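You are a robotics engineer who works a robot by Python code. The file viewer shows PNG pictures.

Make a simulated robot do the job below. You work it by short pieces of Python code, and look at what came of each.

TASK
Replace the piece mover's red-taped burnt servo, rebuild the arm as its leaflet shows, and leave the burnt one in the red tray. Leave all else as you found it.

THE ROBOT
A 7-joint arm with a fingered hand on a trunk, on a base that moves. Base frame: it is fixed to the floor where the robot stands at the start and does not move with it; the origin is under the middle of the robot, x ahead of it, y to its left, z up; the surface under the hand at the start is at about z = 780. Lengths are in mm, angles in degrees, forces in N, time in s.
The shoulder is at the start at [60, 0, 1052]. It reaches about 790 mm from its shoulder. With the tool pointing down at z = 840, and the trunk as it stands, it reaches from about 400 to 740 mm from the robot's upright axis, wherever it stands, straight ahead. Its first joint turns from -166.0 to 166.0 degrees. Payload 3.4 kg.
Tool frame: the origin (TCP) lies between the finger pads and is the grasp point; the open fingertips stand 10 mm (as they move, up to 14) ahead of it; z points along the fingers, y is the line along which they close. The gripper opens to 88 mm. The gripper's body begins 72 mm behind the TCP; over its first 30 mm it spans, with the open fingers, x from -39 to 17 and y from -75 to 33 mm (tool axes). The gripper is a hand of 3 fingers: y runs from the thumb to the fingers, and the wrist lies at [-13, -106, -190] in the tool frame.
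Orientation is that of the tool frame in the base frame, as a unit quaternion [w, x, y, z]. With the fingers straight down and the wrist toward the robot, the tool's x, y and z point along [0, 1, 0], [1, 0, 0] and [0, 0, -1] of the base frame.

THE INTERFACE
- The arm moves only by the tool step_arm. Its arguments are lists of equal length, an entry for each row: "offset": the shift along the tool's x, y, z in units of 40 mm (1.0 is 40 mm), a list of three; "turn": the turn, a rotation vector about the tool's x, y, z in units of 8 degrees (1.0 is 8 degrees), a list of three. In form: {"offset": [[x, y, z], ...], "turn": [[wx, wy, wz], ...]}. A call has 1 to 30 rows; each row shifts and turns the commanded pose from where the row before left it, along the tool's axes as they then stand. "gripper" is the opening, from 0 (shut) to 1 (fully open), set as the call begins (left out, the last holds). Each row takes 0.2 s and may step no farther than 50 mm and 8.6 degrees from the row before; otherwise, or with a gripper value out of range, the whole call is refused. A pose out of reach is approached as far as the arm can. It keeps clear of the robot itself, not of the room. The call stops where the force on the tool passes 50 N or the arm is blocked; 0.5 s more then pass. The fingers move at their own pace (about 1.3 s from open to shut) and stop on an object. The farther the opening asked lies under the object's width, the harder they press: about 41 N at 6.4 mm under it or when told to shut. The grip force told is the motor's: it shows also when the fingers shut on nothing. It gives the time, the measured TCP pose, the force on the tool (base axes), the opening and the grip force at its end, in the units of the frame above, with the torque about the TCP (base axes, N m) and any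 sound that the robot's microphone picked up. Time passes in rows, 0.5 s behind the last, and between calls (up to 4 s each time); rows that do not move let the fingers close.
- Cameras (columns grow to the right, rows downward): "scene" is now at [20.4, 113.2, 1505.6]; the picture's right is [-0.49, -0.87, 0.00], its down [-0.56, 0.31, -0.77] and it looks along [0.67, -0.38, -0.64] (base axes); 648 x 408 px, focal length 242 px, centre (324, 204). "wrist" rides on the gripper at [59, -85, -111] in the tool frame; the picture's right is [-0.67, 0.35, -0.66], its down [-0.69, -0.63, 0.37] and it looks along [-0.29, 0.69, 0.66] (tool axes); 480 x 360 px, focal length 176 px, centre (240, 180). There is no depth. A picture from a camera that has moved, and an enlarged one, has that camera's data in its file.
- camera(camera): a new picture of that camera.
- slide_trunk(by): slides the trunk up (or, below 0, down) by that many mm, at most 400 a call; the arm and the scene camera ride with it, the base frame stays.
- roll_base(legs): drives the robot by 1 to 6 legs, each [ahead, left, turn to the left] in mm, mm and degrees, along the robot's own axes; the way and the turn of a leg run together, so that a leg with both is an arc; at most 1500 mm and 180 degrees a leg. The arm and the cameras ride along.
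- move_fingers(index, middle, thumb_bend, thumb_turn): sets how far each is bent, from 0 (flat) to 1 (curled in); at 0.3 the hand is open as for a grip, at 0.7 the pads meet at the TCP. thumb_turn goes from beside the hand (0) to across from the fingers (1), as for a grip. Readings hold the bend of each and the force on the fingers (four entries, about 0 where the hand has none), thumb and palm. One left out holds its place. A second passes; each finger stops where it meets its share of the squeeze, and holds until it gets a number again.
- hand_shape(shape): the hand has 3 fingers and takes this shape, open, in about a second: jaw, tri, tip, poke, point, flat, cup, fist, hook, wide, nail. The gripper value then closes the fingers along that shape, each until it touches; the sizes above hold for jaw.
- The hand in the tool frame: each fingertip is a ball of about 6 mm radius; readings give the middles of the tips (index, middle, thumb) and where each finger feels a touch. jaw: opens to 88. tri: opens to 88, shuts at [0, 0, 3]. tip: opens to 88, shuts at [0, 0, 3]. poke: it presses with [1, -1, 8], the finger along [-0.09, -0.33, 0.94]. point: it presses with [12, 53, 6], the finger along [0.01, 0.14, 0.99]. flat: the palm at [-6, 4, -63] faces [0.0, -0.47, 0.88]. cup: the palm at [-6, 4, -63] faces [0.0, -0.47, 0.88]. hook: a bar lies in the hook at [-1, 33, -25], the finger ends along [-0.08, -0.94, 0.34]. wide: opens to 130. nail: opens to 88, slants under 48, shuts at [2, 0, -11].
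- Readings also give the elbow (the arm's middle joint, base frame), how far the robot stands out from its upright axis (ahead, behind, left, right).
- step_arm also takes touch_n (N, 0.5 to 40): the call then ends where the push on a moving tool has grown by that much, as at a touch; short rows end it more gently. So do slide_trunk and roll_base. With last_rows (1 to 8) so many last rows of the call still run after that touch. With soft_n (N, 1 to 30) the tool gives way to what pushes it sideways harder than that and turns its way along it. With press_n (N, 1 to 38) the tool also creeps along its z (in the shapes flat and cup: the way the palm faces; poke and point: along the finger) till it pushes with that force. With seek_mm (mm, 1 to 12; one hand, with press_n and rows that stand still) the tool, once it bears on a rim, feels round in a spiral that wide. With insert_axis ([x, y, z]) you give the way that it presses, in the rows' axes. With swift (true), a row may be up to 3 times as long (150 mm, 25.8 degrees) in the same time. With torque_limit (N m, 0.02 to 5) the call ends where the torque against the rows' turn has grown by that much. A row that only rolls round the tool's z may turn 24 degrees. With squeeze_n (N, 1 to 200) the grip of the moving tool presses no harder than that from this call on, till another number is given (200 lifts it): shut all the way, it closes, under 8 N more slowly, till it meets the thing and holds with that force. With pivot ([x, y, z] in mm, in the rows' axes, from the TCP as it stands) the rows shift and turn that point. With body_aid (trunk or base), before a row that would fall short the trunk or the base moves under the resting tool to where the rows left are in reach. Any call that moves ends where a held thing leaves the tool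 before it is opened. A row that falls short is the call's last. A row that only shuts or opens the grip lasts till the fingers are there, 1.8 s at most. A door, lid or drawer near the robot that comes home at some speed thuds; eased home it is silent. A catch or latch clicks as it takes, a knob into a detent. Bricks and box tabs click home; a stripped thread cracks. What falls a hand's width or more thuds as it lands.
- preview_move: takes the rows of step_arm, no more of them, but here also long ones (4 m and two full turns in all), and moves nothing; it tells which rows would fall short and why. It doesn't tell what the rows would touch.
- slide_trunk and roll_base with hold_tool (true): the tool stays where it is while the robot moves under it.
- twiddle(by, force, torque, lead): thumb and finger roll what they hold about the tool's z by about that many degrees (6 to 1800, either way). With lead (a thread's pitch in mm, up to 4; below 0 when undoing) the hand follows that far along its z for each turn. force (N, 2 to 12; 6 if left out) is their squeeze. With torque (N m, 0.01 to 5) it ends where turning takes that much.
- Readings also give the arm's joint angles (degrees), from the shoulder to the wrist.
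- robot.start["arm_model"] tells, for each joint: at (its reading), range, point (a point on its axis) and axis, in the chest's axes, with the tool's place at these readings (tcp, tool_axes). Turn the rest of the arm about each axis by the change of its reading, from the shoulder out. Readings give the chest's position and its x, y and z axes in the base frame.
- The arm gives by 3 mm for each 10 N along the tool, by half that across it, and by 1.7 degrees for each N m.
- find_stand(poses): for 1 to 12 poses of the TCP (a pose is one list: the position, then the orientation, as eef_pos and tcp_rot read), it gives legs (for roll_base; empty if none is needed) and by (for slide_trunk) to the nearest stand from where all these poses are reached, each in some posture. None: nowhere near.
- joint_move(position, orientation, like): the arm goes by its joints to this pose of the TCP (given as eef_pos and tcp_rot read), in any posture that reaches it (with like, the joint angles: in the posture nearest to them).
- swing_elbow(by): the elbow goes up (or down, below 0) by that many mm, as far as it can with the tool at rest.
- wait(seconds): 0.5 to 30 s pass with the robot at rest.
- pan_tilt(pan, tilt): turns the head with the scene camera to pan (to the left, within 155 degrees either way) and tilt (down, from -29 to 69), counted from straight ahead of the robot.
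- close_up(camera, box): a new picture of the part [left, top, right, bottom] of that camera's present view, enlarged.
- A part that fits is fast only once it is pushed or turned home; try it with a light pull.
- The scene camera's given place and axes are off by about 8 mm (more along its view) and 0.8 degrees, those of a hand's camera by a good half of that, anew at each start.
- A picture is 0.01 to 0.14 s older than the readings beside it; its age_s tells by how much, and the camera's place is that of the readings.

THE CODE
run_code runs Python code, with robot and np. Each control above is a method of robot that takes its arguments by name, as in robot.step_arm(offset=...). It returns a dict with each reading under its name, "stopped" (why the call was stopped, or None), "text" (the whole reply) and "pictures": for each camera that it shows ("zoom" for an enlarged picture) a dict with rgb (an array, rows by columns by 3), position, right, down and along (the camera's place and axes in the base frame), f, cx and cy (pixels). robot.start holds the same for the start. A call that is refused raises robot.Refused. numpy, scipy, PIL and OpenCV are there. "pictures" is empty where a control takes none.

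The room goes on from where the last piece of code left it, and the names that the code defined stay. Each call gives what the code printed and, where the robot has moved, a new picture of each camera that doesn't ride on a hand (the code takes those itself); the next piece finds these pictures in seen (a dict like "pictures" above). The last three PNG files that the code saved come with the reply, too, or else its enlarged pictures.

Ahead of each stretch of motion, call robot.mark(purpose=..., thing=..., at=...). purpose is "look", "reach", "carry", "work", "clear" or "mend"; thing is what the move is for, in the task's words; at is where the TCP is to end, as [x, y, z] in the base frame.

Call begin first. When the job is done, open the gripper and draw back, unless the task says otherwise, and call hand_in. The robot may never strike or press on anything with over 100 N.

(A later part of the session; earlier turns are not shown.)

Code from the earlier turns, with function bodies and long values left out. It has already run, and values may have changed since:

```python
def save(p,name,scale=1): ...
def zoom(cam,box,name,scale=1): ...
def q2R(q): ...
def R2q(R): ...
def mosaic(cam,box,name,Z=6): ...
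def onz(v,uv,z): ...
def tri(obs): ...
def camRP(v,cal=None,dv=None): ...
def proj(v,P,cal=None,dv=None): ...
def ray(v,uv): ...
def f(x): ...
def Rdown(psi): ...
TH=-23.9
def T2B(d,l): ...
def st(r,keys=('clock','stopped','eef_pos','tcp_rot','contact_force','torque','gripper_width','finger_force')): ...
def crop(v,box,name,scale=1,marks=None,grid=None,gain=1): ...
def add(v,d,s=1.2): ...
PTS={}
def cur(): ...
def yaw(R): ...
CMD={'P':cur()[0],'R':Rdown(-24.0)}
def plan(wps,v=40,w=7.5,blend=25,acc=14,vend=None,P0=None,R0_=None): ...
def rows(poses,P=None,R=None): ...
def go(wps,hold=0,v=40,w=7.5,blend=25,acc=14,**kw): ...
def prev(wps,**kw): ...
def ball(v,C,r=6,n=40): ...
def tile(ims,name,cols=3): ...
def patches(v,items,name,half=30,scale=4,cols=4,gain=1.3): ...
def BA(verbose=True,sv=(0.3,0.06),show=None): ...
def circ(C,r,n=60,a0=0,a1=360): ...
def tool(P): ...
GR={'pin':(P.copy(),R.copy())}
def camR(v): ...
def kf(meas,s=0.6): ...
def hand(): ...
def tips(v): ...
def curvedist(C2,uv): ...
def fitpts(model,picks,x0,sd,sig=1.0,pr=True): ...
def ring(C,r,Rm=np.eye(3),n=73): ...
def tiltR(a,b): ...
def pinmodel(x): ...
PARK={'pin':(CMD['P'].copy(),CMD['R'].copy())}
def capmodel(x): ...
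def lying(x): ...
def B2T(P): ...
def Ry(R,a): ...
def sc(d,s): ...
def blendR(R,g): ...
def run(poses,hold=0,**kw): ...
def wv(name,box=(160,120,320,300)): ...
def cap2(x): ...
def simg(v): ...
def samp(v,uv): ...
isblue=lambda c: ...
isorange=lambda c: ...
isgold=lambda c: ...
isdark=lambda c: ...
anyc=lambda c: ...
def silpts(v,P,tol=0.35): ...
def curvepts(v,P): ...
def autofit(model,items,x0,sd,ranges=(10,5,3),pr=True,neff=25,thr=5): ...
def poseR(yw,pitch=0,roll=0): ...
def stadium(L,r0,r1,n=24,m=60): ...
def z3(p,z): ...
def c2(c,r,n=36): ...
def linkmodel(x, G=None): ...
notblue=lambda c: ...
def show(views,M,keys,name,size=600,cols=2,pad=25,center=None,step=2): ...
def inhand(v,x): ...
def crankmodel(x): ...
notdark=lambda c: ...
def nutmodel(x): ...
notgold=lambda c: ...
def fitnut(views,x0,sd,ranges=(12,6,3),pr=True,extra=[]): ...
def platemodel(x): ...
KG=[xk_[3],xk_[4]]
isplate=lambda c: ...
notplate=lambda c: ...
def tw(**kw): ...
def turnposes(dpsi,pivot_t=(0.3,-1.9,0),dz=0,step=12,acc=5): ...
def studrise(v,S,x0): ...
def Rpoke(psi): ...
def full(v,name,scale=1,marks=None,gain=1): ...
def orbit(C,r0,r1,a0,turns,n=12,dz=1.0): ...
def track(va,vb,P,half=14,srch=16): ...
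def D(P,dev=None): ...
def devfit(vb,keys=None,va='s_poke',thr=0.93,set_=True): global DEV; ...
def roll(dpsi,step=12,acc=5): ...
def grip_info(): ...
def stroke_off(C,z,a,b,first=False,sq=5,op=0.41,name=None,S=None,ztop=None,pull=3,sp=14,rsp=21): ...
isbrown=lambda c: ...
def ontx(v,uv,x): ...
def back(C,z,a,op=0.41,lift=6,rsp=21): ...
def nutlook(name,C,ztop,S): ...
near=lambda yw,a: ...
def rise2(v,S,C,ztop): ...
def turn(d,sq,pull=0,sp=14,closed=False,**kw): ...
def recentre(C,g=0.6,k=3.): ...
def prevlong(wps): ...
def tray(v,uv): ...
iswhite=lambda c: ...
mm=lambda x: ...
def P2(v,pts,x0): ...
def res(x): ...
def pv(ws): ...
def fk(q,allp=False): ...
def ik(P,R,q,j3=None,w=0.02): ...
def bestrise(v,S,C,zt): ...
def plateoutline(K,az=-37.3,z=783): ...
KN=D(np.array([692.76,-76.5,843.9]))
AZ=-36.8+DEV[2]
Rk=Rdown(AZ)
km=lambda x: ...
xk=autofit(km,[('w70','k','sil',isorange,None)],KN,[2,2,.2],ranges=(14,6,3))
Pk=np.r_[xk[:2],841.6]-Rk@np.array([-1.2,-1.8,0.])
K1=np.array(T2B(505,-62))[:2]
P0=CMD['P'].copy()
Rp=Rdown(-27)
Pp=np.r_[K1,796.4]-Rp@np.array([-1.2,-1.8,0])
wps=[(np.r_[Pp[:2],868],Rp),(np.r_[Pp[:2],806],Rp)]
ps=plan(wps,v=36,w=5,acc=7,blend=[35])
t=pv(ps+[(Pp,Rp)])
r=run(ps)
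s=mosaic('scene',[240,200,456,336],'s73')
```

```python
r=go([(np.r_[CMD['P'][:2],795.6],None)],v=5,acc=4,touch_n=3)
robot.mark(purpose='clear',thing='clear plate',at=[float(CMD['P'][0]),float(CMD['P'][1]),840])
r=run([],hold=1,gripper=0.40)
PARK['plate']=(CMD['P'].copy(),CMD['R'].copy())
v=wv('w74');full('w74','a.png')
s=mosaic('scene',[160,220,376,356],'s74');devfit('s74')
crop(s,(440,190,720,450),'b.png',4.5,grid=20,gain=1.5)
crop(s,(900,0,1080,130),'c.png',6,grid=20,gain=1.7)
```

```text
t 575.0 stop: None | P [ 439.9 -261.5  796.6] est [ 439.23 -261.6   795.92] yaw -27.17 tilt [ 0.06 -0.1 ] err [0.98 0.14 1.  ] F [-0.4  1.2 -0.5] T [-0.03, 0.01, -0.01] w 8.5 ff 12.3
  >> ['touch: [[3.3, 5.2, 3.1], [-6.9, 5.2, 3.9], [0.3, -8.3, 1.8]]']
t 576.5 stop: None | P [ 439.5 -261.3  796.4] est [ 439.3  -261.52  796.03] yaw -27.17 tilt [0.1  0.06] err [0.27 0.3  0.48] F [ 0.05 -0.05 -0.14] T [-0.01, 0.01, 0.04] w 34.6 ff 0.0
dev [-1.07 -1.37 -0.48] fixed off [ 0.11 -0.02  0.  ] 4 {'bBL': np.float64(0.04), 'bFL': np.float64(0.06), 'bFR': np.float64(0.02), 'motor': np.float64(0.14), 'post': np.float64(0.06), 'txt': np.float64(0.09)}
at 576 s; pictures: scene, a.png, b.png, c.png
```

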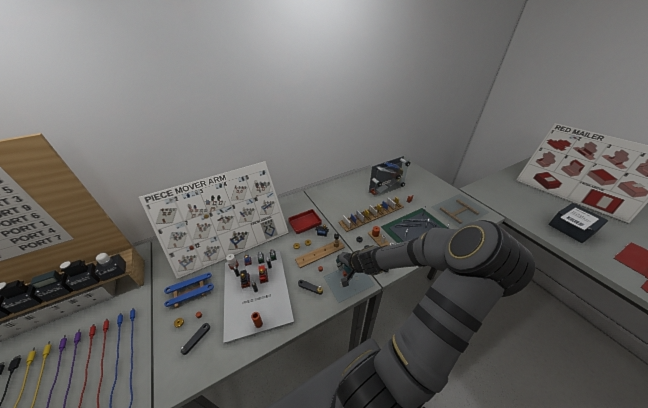

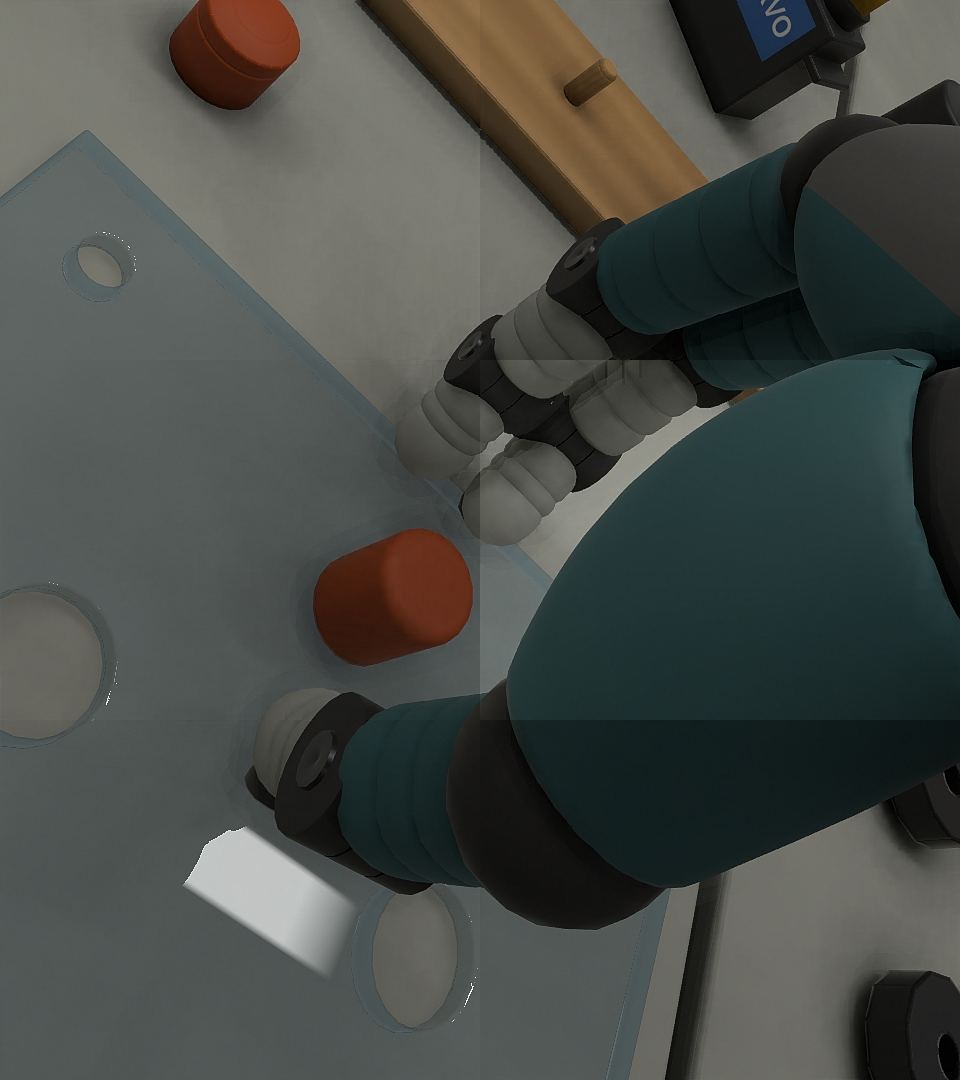

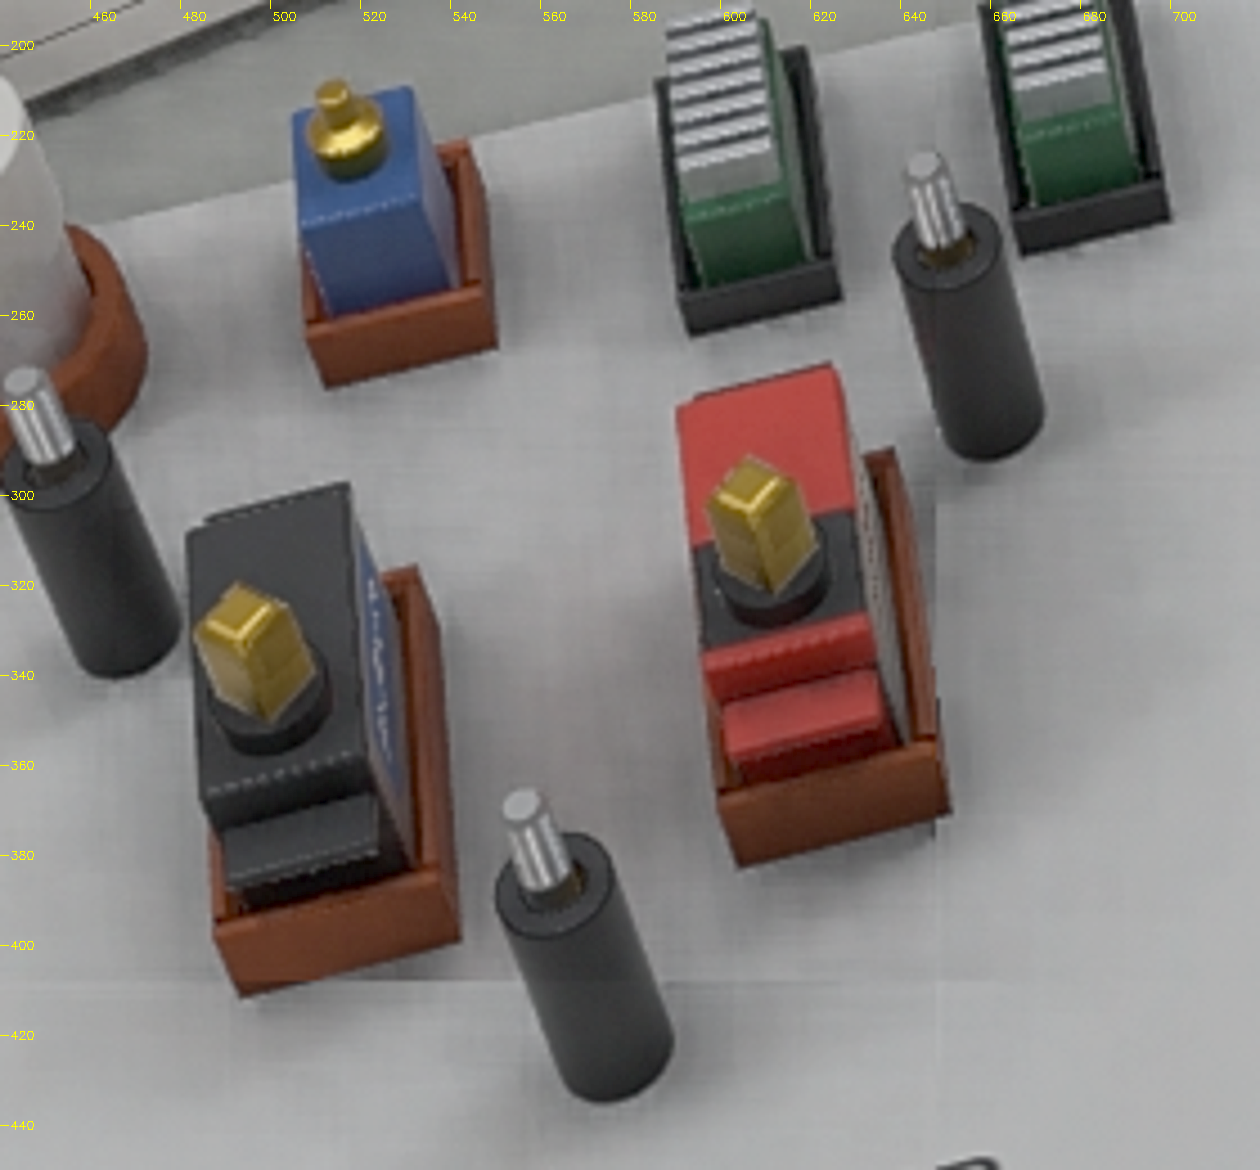

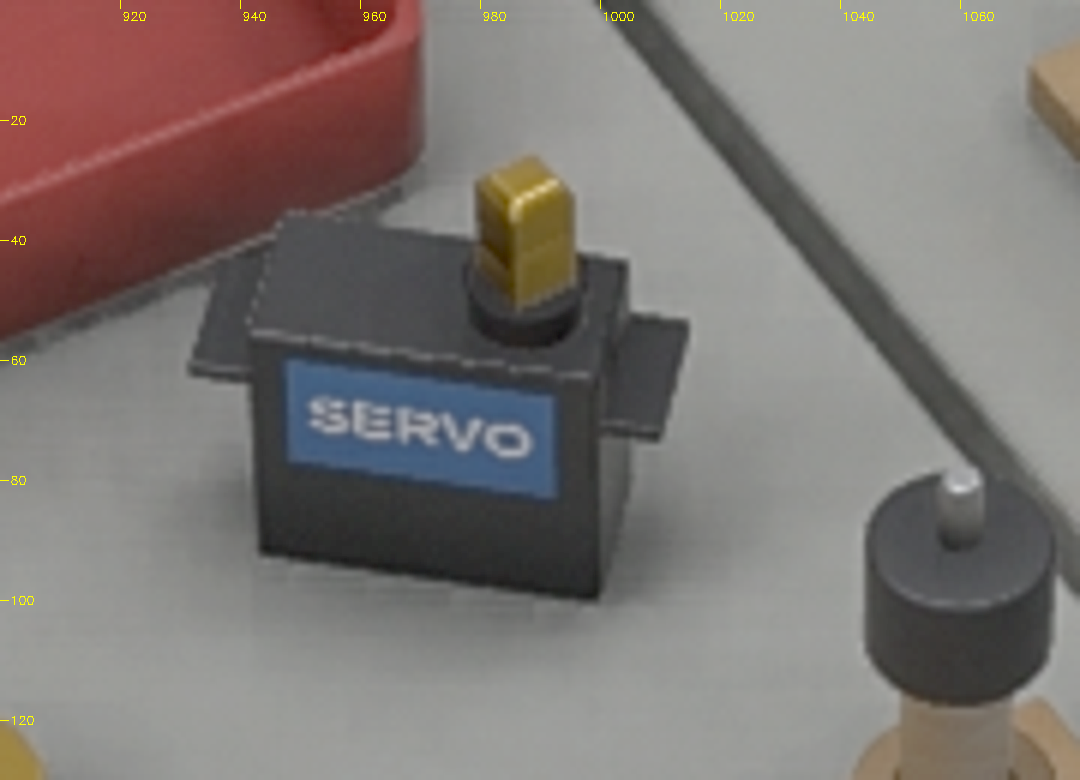

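```python
U=np.array([np.cos(np.radians(AZ)),np.sin(np.radians(AZ))]);W=np.array([-U[1],U[0]]);SR=D(PTS['shaftR']);SL=D(PTS['shaftL'])
def uw(P,O=None):
    O=SR if O is None else O
    return np.r_[(P[:2]-O[:2])@U,(P[:2]-O[:2])@W,P[2]]
cb=lambda p:np.array(p)/4.5+[440,190];cc=lambda p:np.array(p)/6+[900,0]
for z in (824,825):
    print(z,[uw(onz('s74',cb(p),z)).round(1).tolist() for p in [(677,408),(833,364),(703,655),(868,616)]],[uw(onz('s74',cb(p),z),SL).round(1).tolist() for p in [(186,533),(349,483),(205,795),(368,752)]])
print('pocket bottom',[uw(onz('s74',cb(p),787.8)).round(1).tolist() for p in [(737,866),(952,812)]],[uw(onz('s74',cb(p),787.8),SL).round(1).tolist() for p in [(240,997),(461,940)]])
for z in (801,802,803,804): print(z,[uw(onz('s74',cb(p),z)).round(1).tolist() for p in [(717,795),(937,740),(893,448)]])
print('shaft tops',uw(onz('s74',cb((747,484)),844)),uw(onz('s74',cb((236,612)),844),SL))
print('spare bottom',[onz('s74',cc(p),780).round(1) for p in [(260,553),(598,600)]])
for z in (816,817):print('spare top',[onz('s74',cc(p),z).round(1) for p in [(249,332),(598,376),(628,261),(287,209)]])
print('spare shaft',onz('s74',cc((522,180)),836),PTS['spare'])
for k in ['studR','studF','studL']: print(k,uw(D(PTS[k])))
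print(uw(SL),uw(onz('s74',cb((735,188)),826)))
```

```text
824 [[29.9, 10.0, 824.0], [30.8, -9.4, 824.0], [-7.2, 10.0, 824.0], [-7.6, -9.8, 824.0]] [[29.8, 10.0, 824.0], [31.3, -9.8, 824.0], [-8.6, 8.8, 824.0], [-8.3, -10.2, 824.0]]
825 [[29.1, 9.9, 825.0], [30.0, -9.5, 825.0], [-8.0, 9.9, 825.0], [-8.3, -9.9, 825.0]] [[29.0, 9.7, 825.0], [30.5, -9.9, 825.0], [-9.3, 8.6, 825.0], [-9.1, -10.4, 825.0]]
pocket bottom [[-13.0, 13.1, 787.8], [-13.2, -13.4, 787.8]] [[-12.6, 13.2, 787.8], [-12.7, -13.3, 787.8]]
801 [[-11.3, 12.9, 801.0], [-11.5, -13.9, 801.0], [33.2, -13.3, 801.0]]
802 [[-12.0, 12.8, 802.0], [-12.2, -14.0, 802.0], [32.5, -13.4, 802.0]]
803 [[-12.7, 12.7, 803.0], [-12.9, -14.1, 803.0], [31.7, -13.5, 803.0]]
804 [[-13.4, 12.6, 804.0], [-13.6, -14.2, 804.0], [31.0, -13.6, 804.0]]
shaft tops [  0.83   0.34 844.  ] [  1.25   0.31 844.  ]
spare bottom [array([ 629.8, -353.9,  780. ]), array([ 594.6, -370.3,  780. ])]
spare top [array([ 629.7, -353.8,  816. ]), array([ 594.5, -370.7,  816. ]), array([ 602. , -386.8,  816. ]), array([ 637.8, -371.3,  816. ])]
spare top [array([ 629.1, -353.1,  817. ]), array([ 594., -370.,  817.]), array([ 601.5, -386.1,  817. ]), array([ 637.2, -370.5,  817. ])]
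spare shaft [ 607.14 -374.4   836.  ] [ 607.12 -374.29  835.99]
studR [ 43.72 -25.02 842.01]
studF [-34.37  29.84 841.96]
studL [ 43.45  85.04 841.99]
[ -0.66  59.93 844.68] [ 60.39  -0.22 826.  ]
at 576 s; pictures: none, as the robot has not moved
```

```python
crop('s73',(270,30,560,240),'a.png',4,grid=20,gain=1.3)
RS=Rdown(AZ-90);PS=np.r_[SR[:2]+12.5*U,820.]-RS@np.array([0,-1.5,0.]);print(PS)
P0=CMD['P'].copy()
PT=np.r_[np.array(T2B(812,-52))[:2],815.]
for pm in (-40,-60,-80):
    wps=[(np.r_[P0[:2],835],None),(np.array([560.,-165,876]),Rdown(pm)),(np.r_[PS[:2],876],RS),(np.r_[PS[:2],858],RS)]
    ps=plan(wps,v=42,w=8.2,blend=[22,40,10]);print(len(ps),pv(ps+[(PS,RS),(PS+[0,0,65],RS),(PT+[0,0,65],Rdown(-65)),(PT,Rdown(-65))]))
```

```text
[658.87 -92.81 820.  ]
19 every row is in reach
17 every row is in reach
17 every row is in reach
at 576 s; pictures: scene, a.png
```

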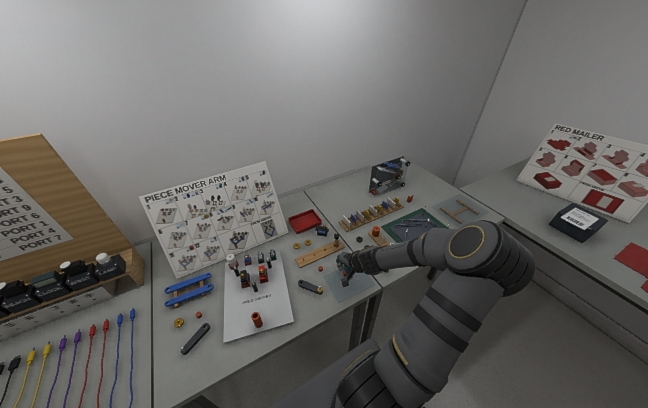

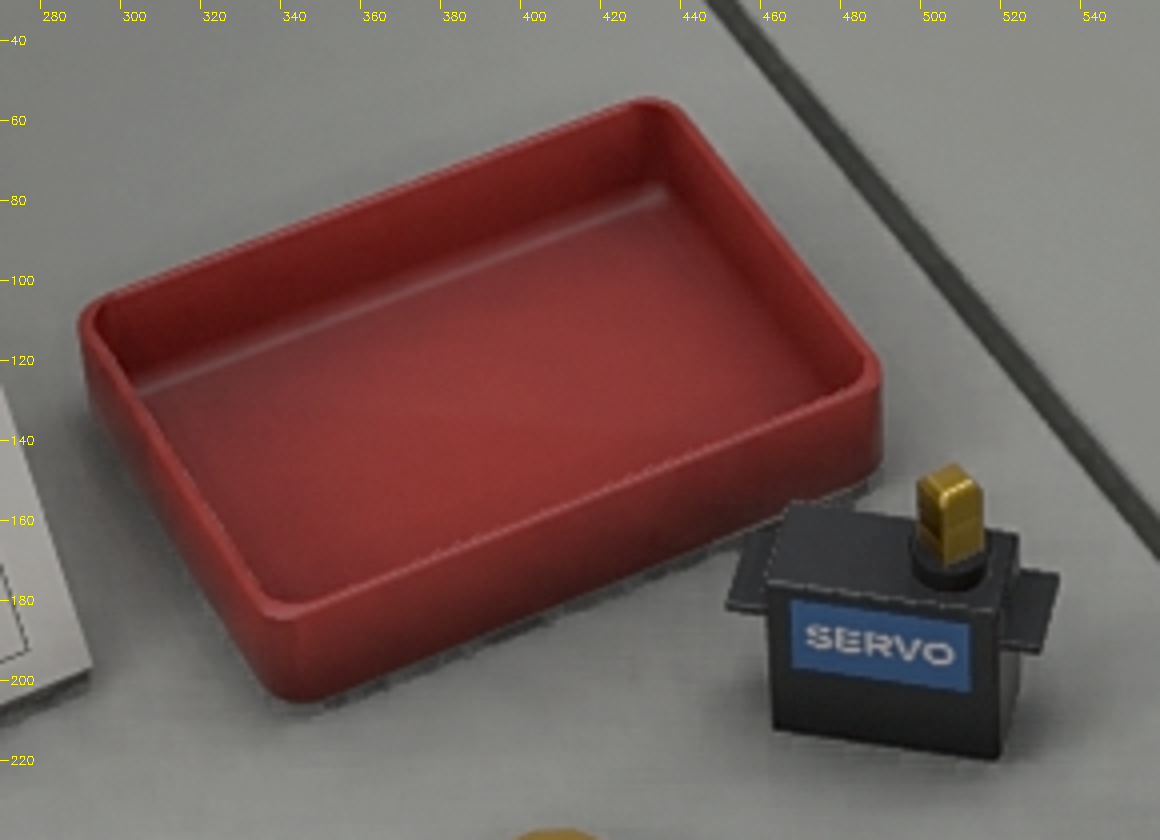

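```python
ca=lambda p:np.array(p)/4+[270,30]
print('tray bottom',[np.round(B2T(onz('s73',ca(p),780)[:2])).tolist() if False else onz('s73',ca(p),780).round(0).tolist() for p in [(300,703),(600,585),(870,480)]])
T2=lambda P:np.array([P[0]*np.cos(np.radians(TH))+P[1]*np.sin(np.radians(TH)),-P[0]*np.sin(np.radians(TH))+P[1]*np.cos(np.radians(TH))]).round(0).tolist()
print([T2(onz('s73',ca(p),780)) for p in [(300,703),(600,585),(870,480)]])
for z in (803,806,809): print(z,[T2(onz('s73',ca(p),z)) for p in [(290,618),(580,500),(870,392),(650,98),(82,315)]])
wps=[(np.r_[P0[:2],835],None),(np.array([560.,-165,876]),Rdown(-72)),(np.r_[PS[:2],876],RS),(np.r_[PS[:2],860],RS)]
ps=plan(wps,v=42,w=8.2,blend=[22,40,10]);t=pv(ps+[(PS,RS)]);assert 'every' in t
robot.mark(purpose='reach',thing='burnt servo',at=list(map(float,PS)))
r=run(ps,gripper=0.40);hand()
v=wv('w75');full('w75','b.png',marks=[proj('w75',np.array([SR,SL,D(PTS['studR']),D(PTS['studF'])]))],gain=1.2)
```

```text
tray bottom [[699.0, -312.0, 780.0], [675.0, -363.0, 780.0], [652.0, -411.0, 780.0]]
[[765.0, -2.0], [764.0, -58.0], [762.0, -111.0]]
803 [[763.0, -1.0], [763.0, -56.0], [761.0, -111.0], [849.0, -114.0], [849.0, -0.0]]
806 [[761.0, -0.0], [761.0, -54.0], [758.0, -110.0], [846.0, -113.0], [846.0, 0.0]]
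809 [[758.0, 1.0], [758.0, -53.0], [755.0, -108.0], [843.0, -111.0], [843.0, 1.0]]
t 580.4 stop: None | P [659.8 -91.2 858.9] est [659.61 -91.53 859.12] yaw -127.20 tilt [-0.15 -0.07] err [ 0.93  1.61 -1.1 ] F [0.2 1.5 0. ] T [-0.01, -0.02, -0.01] w 35.3 ff 0.2
{'shape': 'jaw', 'bend': [0.54, 0.54, 0.54, 1.0], 'finger forces': [0.0, 0.1, 0.0, 0.1, 0.0, 0.0], 'fingertips': [[4.5, 23.3, 3.1], [-9.8, 23.3, 3.3], [0.2, -24.0, 2.2]], 'joint angles': [5.7, 65.1, 46.8, 64.1, -67.1, 98.4, 145.3], "joints allow a turn about the tool's z of": [40.0, -120.0], 'trunk travel left (down, up)': [-529.0, 61.0]}
at 580 s; pictures: scene, b.png
```

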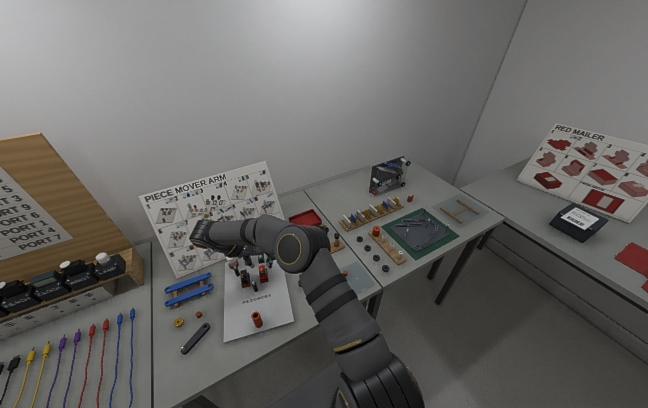

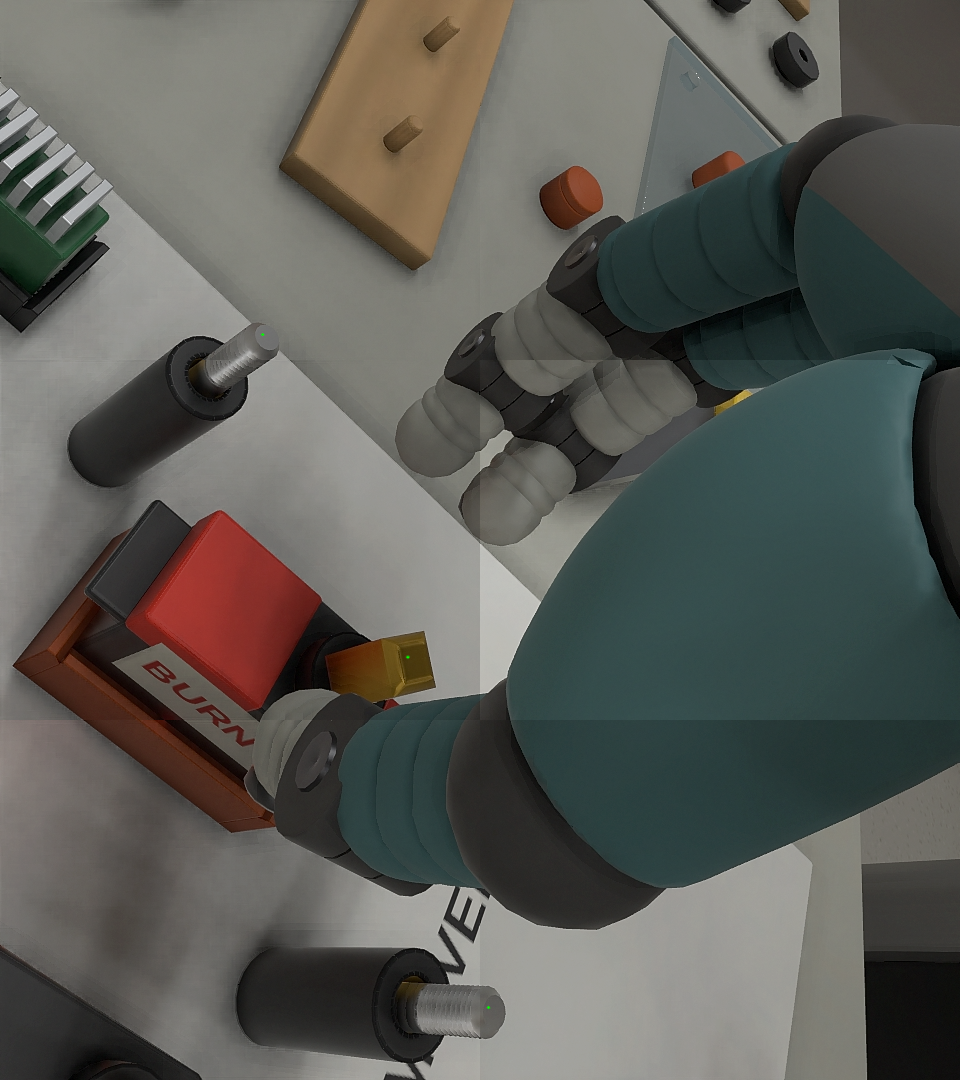

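```python
r=go([(PS+[-0.2,0.4,0],RS)],v=14,acc=6,touch_n=3);assert not r['stopped']
wv('w76a')
r=run([],hold=4,gripper=0,squeeze_n=12);hand();print(r.get('touch'))
GR['burnt']=(CMD['P'].copy(),CMD['R'].copy())
v=wv('w76');full('w76','a.png',gain=1.2)
```

```text
t 583.0 stop: None | P [658.  -92.5 820.3] est [658.44 -92.44 820.1 ] yaw -127.20 tilt [-0.04 -0.11] err [-0.67 -0.09  0.3 ] F [ 0.3 -0.8 -0.5] T [0.0, 0.04, 0.0] w 35.3 ff 0.1
t 584.9 stop: None | P [658.  -92.7 820.5] est [658.45 -92.62 820.27] yaw -127.20 tilt [-0.04 -0.11] err [-0.57 -0.1   0.29] F [-0.18 -0.29  0.19] T [-0.01, 0.0, 0.03] w 14.7 ff 11.8
  >> ['touch: [[4.1, 8.0, 3.2], [-8.2, 7.8, 4.1], [0.1, -11.9, 1.8]]']
{'shape': 'jaw', 'bend': [0.66, 0.65, 0.62, 1.0], 'finger forces': [6.5, 5.1, 0.1, 0.1, 10.9, 0.0], 'fingertips': [[3.9, 10.9, 2.7], [-8.7, 11.9, 2.3], [0.2, -16.3, 3.3]], 'joint angles': [5.7, 69.6, 46.4, 64.1, -69.7, 95.5, 147.5], "joints allow a turn about the tool's z of": [40.0, -120.0], 'trunk travel left (down, up)': [-529.0, 61.0]}
[[4.1, 8.0, 3.2], [-8.2, 7.8, 4.1], [0.1, -11.9, 1.8]]
at 585 s; pictures: scene, a.png
```

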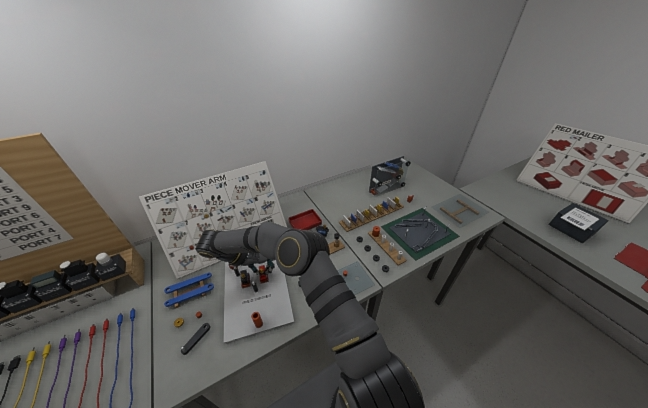

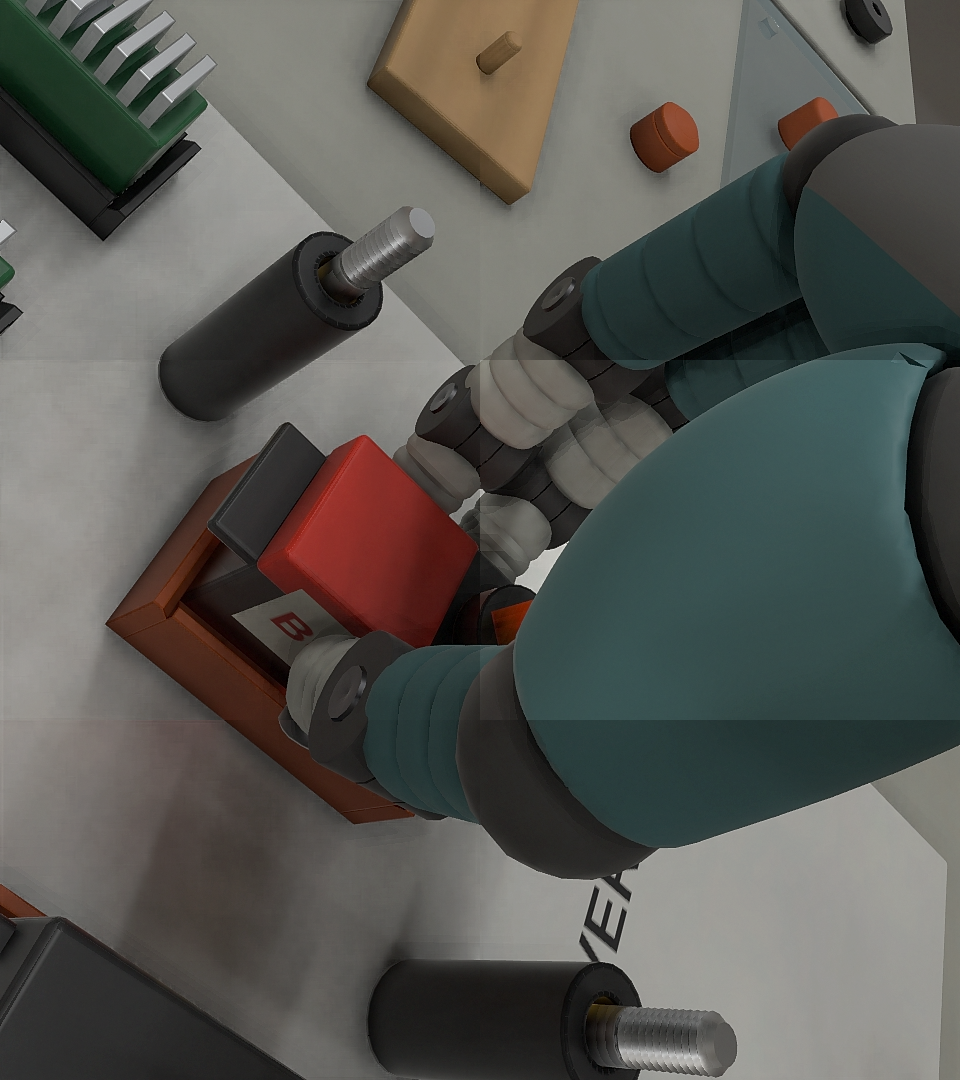

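```python
PT=np.r_[np.array(T2B(804,-56))[:2],815.]
robot.mark(purpose='carry',thing='burnt servo',at=list(map(float,PT)))
P0=CMD['P'].copy()
r=run([(P0+[0,0,q],CMD['R']) for q in (1.5,4,7,11,15,20,25,29)],touch_n=6);hand();print(r.get('touch'),r['text'].count('sound'))
v=wv('w77');full('w77','a.png',gain=1.2)
```

```text
t 587.0 stop: None | P [658.3 -91.2 849.5] est [658.49 -92.47 849.36] yaw -127.20 tilt [-0.04 -0.11] err [-0.23  1.55  0.17] F [0.7 0.3 0.7] T [-0.01, 0.01, 0.01] w 14.5 ff 11.5
  >> ['touch: [[5.5, 8.3, 2.8], [-10.4, 7.1, 2.9], [-0.7, -11.9, 2.5]]']
{'shape': 'jaw', 'bend': [0.66, 0.65, 0.62, 1.0], 'finger forces': [6.1, 5.1, 0.0, 0.0, 11.1, 0.1], 'fingertips': [[4.2, 10.6, 2.9], [-9.4, 10.8, 2.8], [1.2, -16.0, 3.2]], 'joint angles': [6.4, 65.9, 47.1, 65.2, -68.0, 97.4, 146.3], "joints allow a turn about the tool's z of": [40.0, -120.0], 'trunk travel left (down, up)': [-529.0, 61.0]}
[[5.5, 8.3, 2.8], [-10.4, 7.1, 2.9], [-0.7, -11.9, 2.5]] 0
at 587 s; pictures: scene, a.png
```

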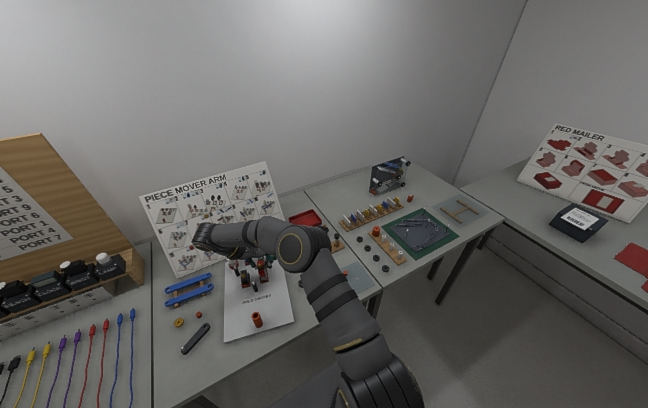

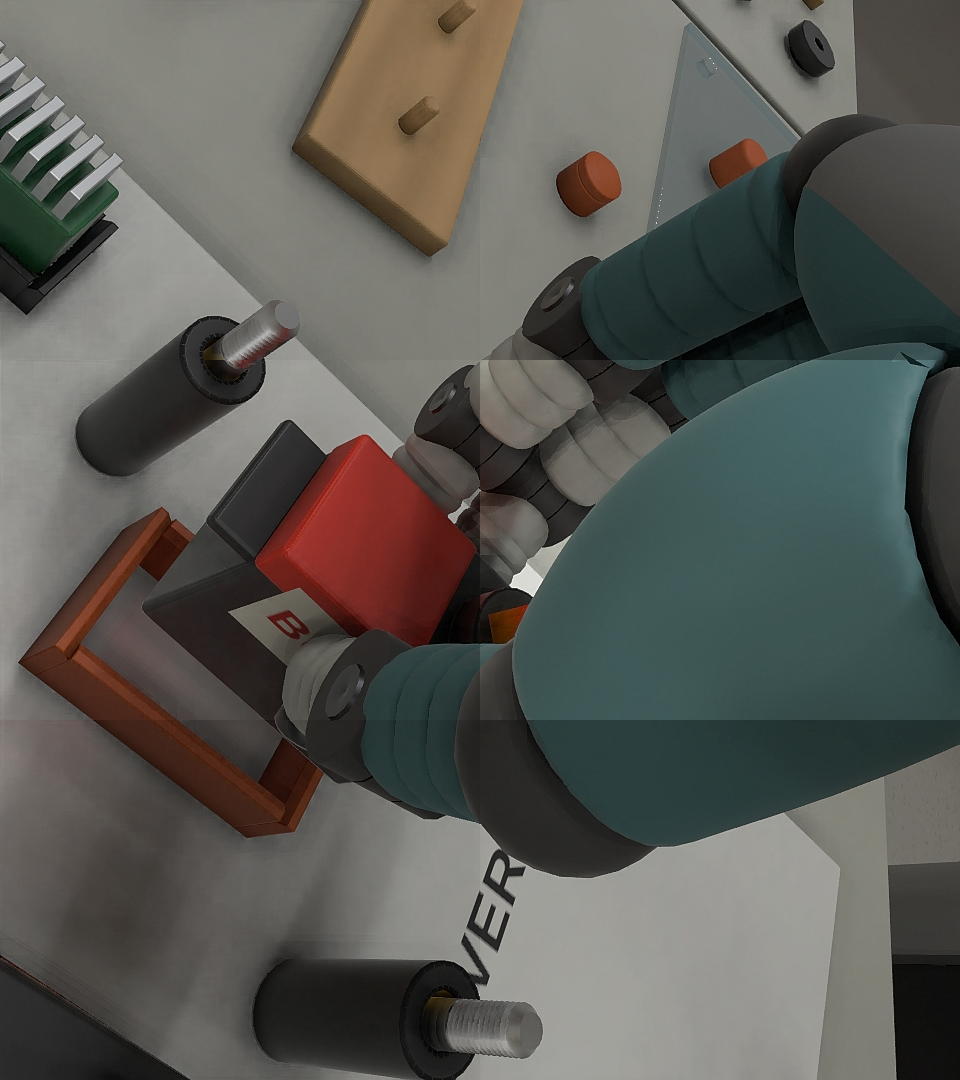

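```python
P0=CMD['P'].copy();RT=Rdown(-65)
wps=[(np.r_[P0[:2],890],None),(np.r_[PT[:2],884],RT),(np.r_[PT[:2],826],RT)]
ps=plan(wps,v=40,w=7.5,acc=10,blend=[14,35]);t=pv(ps+[(PT,RT)]);print(len(ps),t);assert 'every' in t
r=run(ps);print(r.get('touch'));hand()
v=wv('w78');full('w78','a.png',gain=1.2)
s=mosaic('scene',[240,200,456,336],'s78');full(s,'b.png')
```

```text
15 every row is in reach
t 590.5 stop: None | P [ 712.8 -378.1  825.7] est [ 712.71 -377.86  825.76] yaw -64.82 tilt [ 0.02 -0.11] err [ 0.43 -1.17 -0.3 ] F [-0.6 -0.2 -0.5] T [0.0, 0.02, 0.01] w 13.2 ff 12.0
  >> ['touch: [[5.2, 8.9, 3.0], [-8.7, 7.1, 3.9], [-0.1, -11.8, 2.7]]']
[[5.2, 8.9, 3.0], [-8.7, 7.1, 3.9], [-0.1, -11.8, 2.7]]
{'shape': 'jaw', 'bend': [0.65, 0.65, 0.62, 1.0], 'finger forces': [5.5, 5.8, 0.0, 0.0, 11.2, 0.0], 'fingertips': [[4.2, 10.6, 2.9], [-9.7, 11.4, 3.6], [0.3, -15.3, 2.5]], 'joint angles': [24.5, 82.5, 48.2, 31.3, -79.5, 50.5, 53.8], "joints allow a turn about the tool's z of": [0.0, -40.0], 'trunk travel left (down, up)': [-529.0, 61.0]}
at 590 s; pictures: scene, a.png, b.png
```

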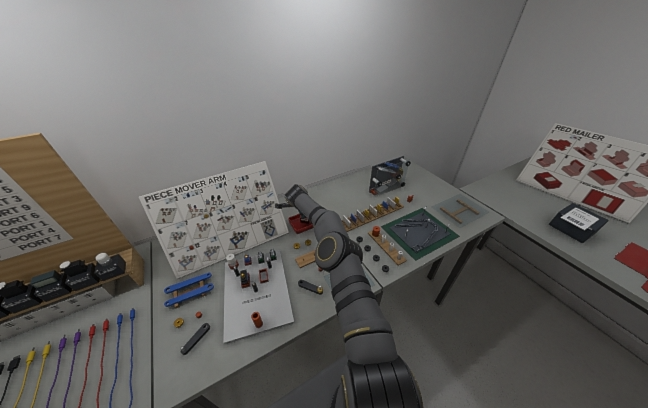

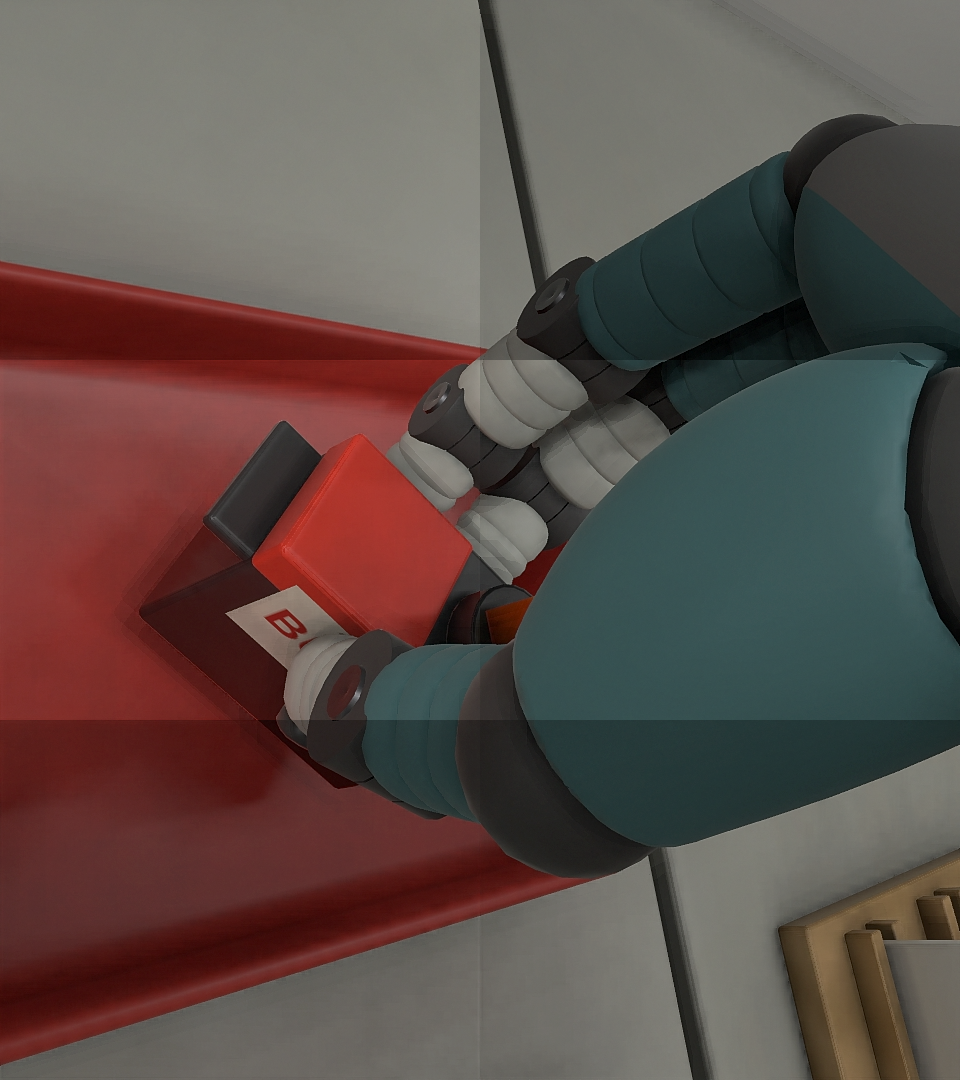

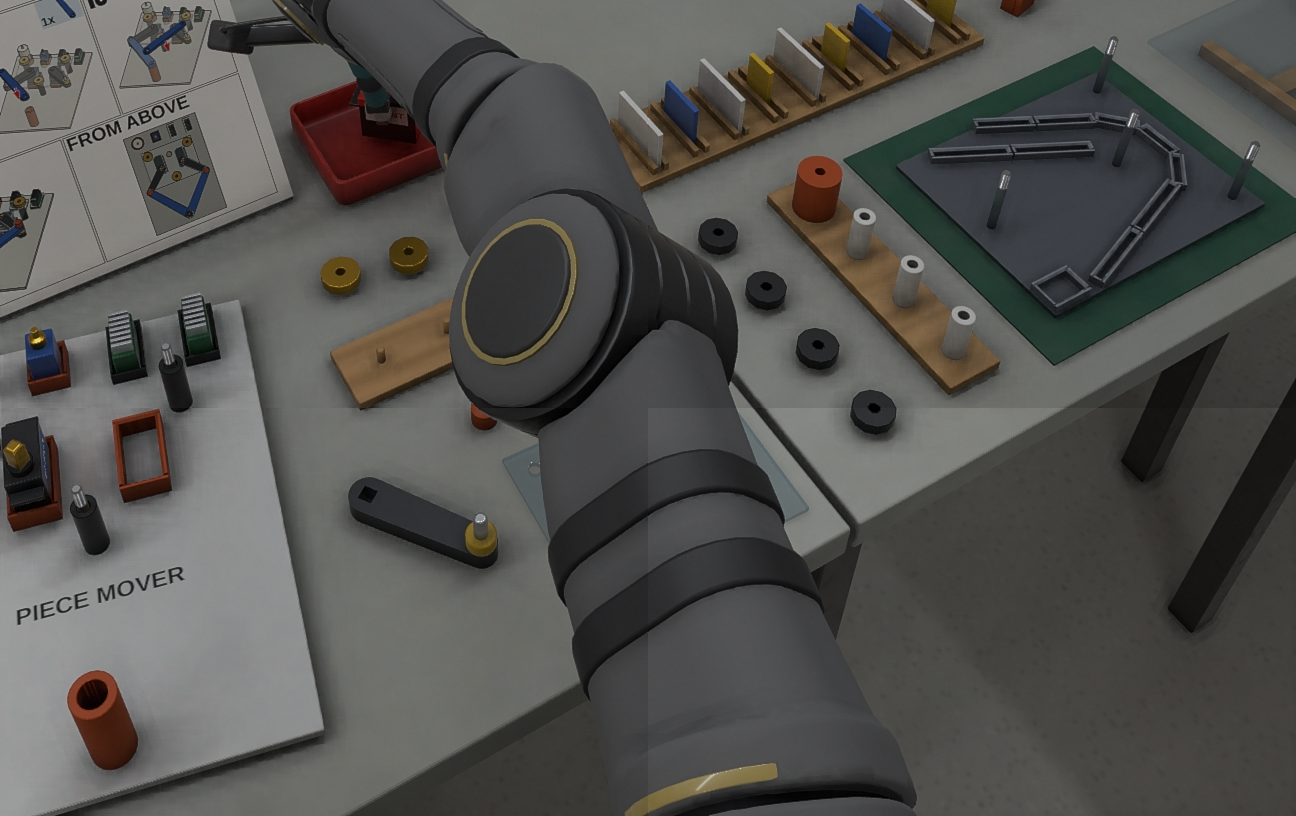

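```python
r=go([(np.r_[CMD['P'][:2],812.5],None)],v=4.5,acc=4,touch_n=3)
robot.mark(purpose='clear',thing='burnt servo',at=[float(CMD['P'][0]),float(CMD['P'][1]),862])
r=run([],hold=1,gripper=0.40)
v=wv('w79');full('w79','a.png',gain=1.2)
azs=24.8;RP=Rdown(azs-90);SP=np.array([607.14,-374.35,836]);PP=np.r_[SP[:2]+12.5*np.array([np.cos(np.radians(azs)),np.sin(np.radians(azs))]),812.4]-RP@np.array([0,-1.8,0.])
P0=CMD['P'].copy()
wps=[(np.r_[P0[:2],872],None),(np.r_[PP[:2],868],RP),(np.r_[PP[:2],852],RP)]
ps=plan(wps,v=36,w=7.5,acc=12,blend=[14,10]);t=pv(ps+[(PP,RP)]);print(len(ps),t,PP);assert 'every' in t
robot.mark(purpose='reach',thing='spare servo',at=list(map(float,PP)))
r=run(ps)
v=wv('w80');full('w80','b.png',gain=1.3,marks=[proj('w80',SP)])
```

```text
t 592.1 stop: stopped in row 4: the force on the tool changed by as much as was asked; the commanded pose now lies on the row's line, as far along as the tool got | P [ 712.9 -378.   815.6] est [ 712.56 -377.31  815.6 ] yaw -64.82 tilt [ 0.02 -0.11] err [ 0.34 -0.69  3.1 ] F [ 1.3 -0.1 -0.4] T [-0.01, -0.02, -0.01] w 14.1 ff 12.2
  >> ['touch: [[4.9, 8.2, 2.8], [-9.8, 7.0, 4.3], [-0.9, -12.9, 2.0]]']
t 593.5 stop: None | P [ 713.  -377.9  815.7] est [ 712.67 -377.46  815.63] yaw -64.82 tilt [ 0.02 -0.11] err [ 0.44 -0.59  0.1 ] F [-0.11 -0.08  0.06] T [0.02, 0.04, 0.0] w 33.3 ff 0.1
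8 every row is in reach [ 619.24 -370.74  812.4 ]
t 595.7 stop: None | P [ 618.1 -371.5  851.6] est [ 618.79 -371.04  851.84] yaw -65.29 tilt [-0.27  0.17] err [-1.14 -0.76 -0.4 ] F [-0.1 -0.1  0.4] T [0.01, 0.0, 0.0] w 33.5 ff 0.0
at 596 s; pictures: scene, a.png, b.png
```

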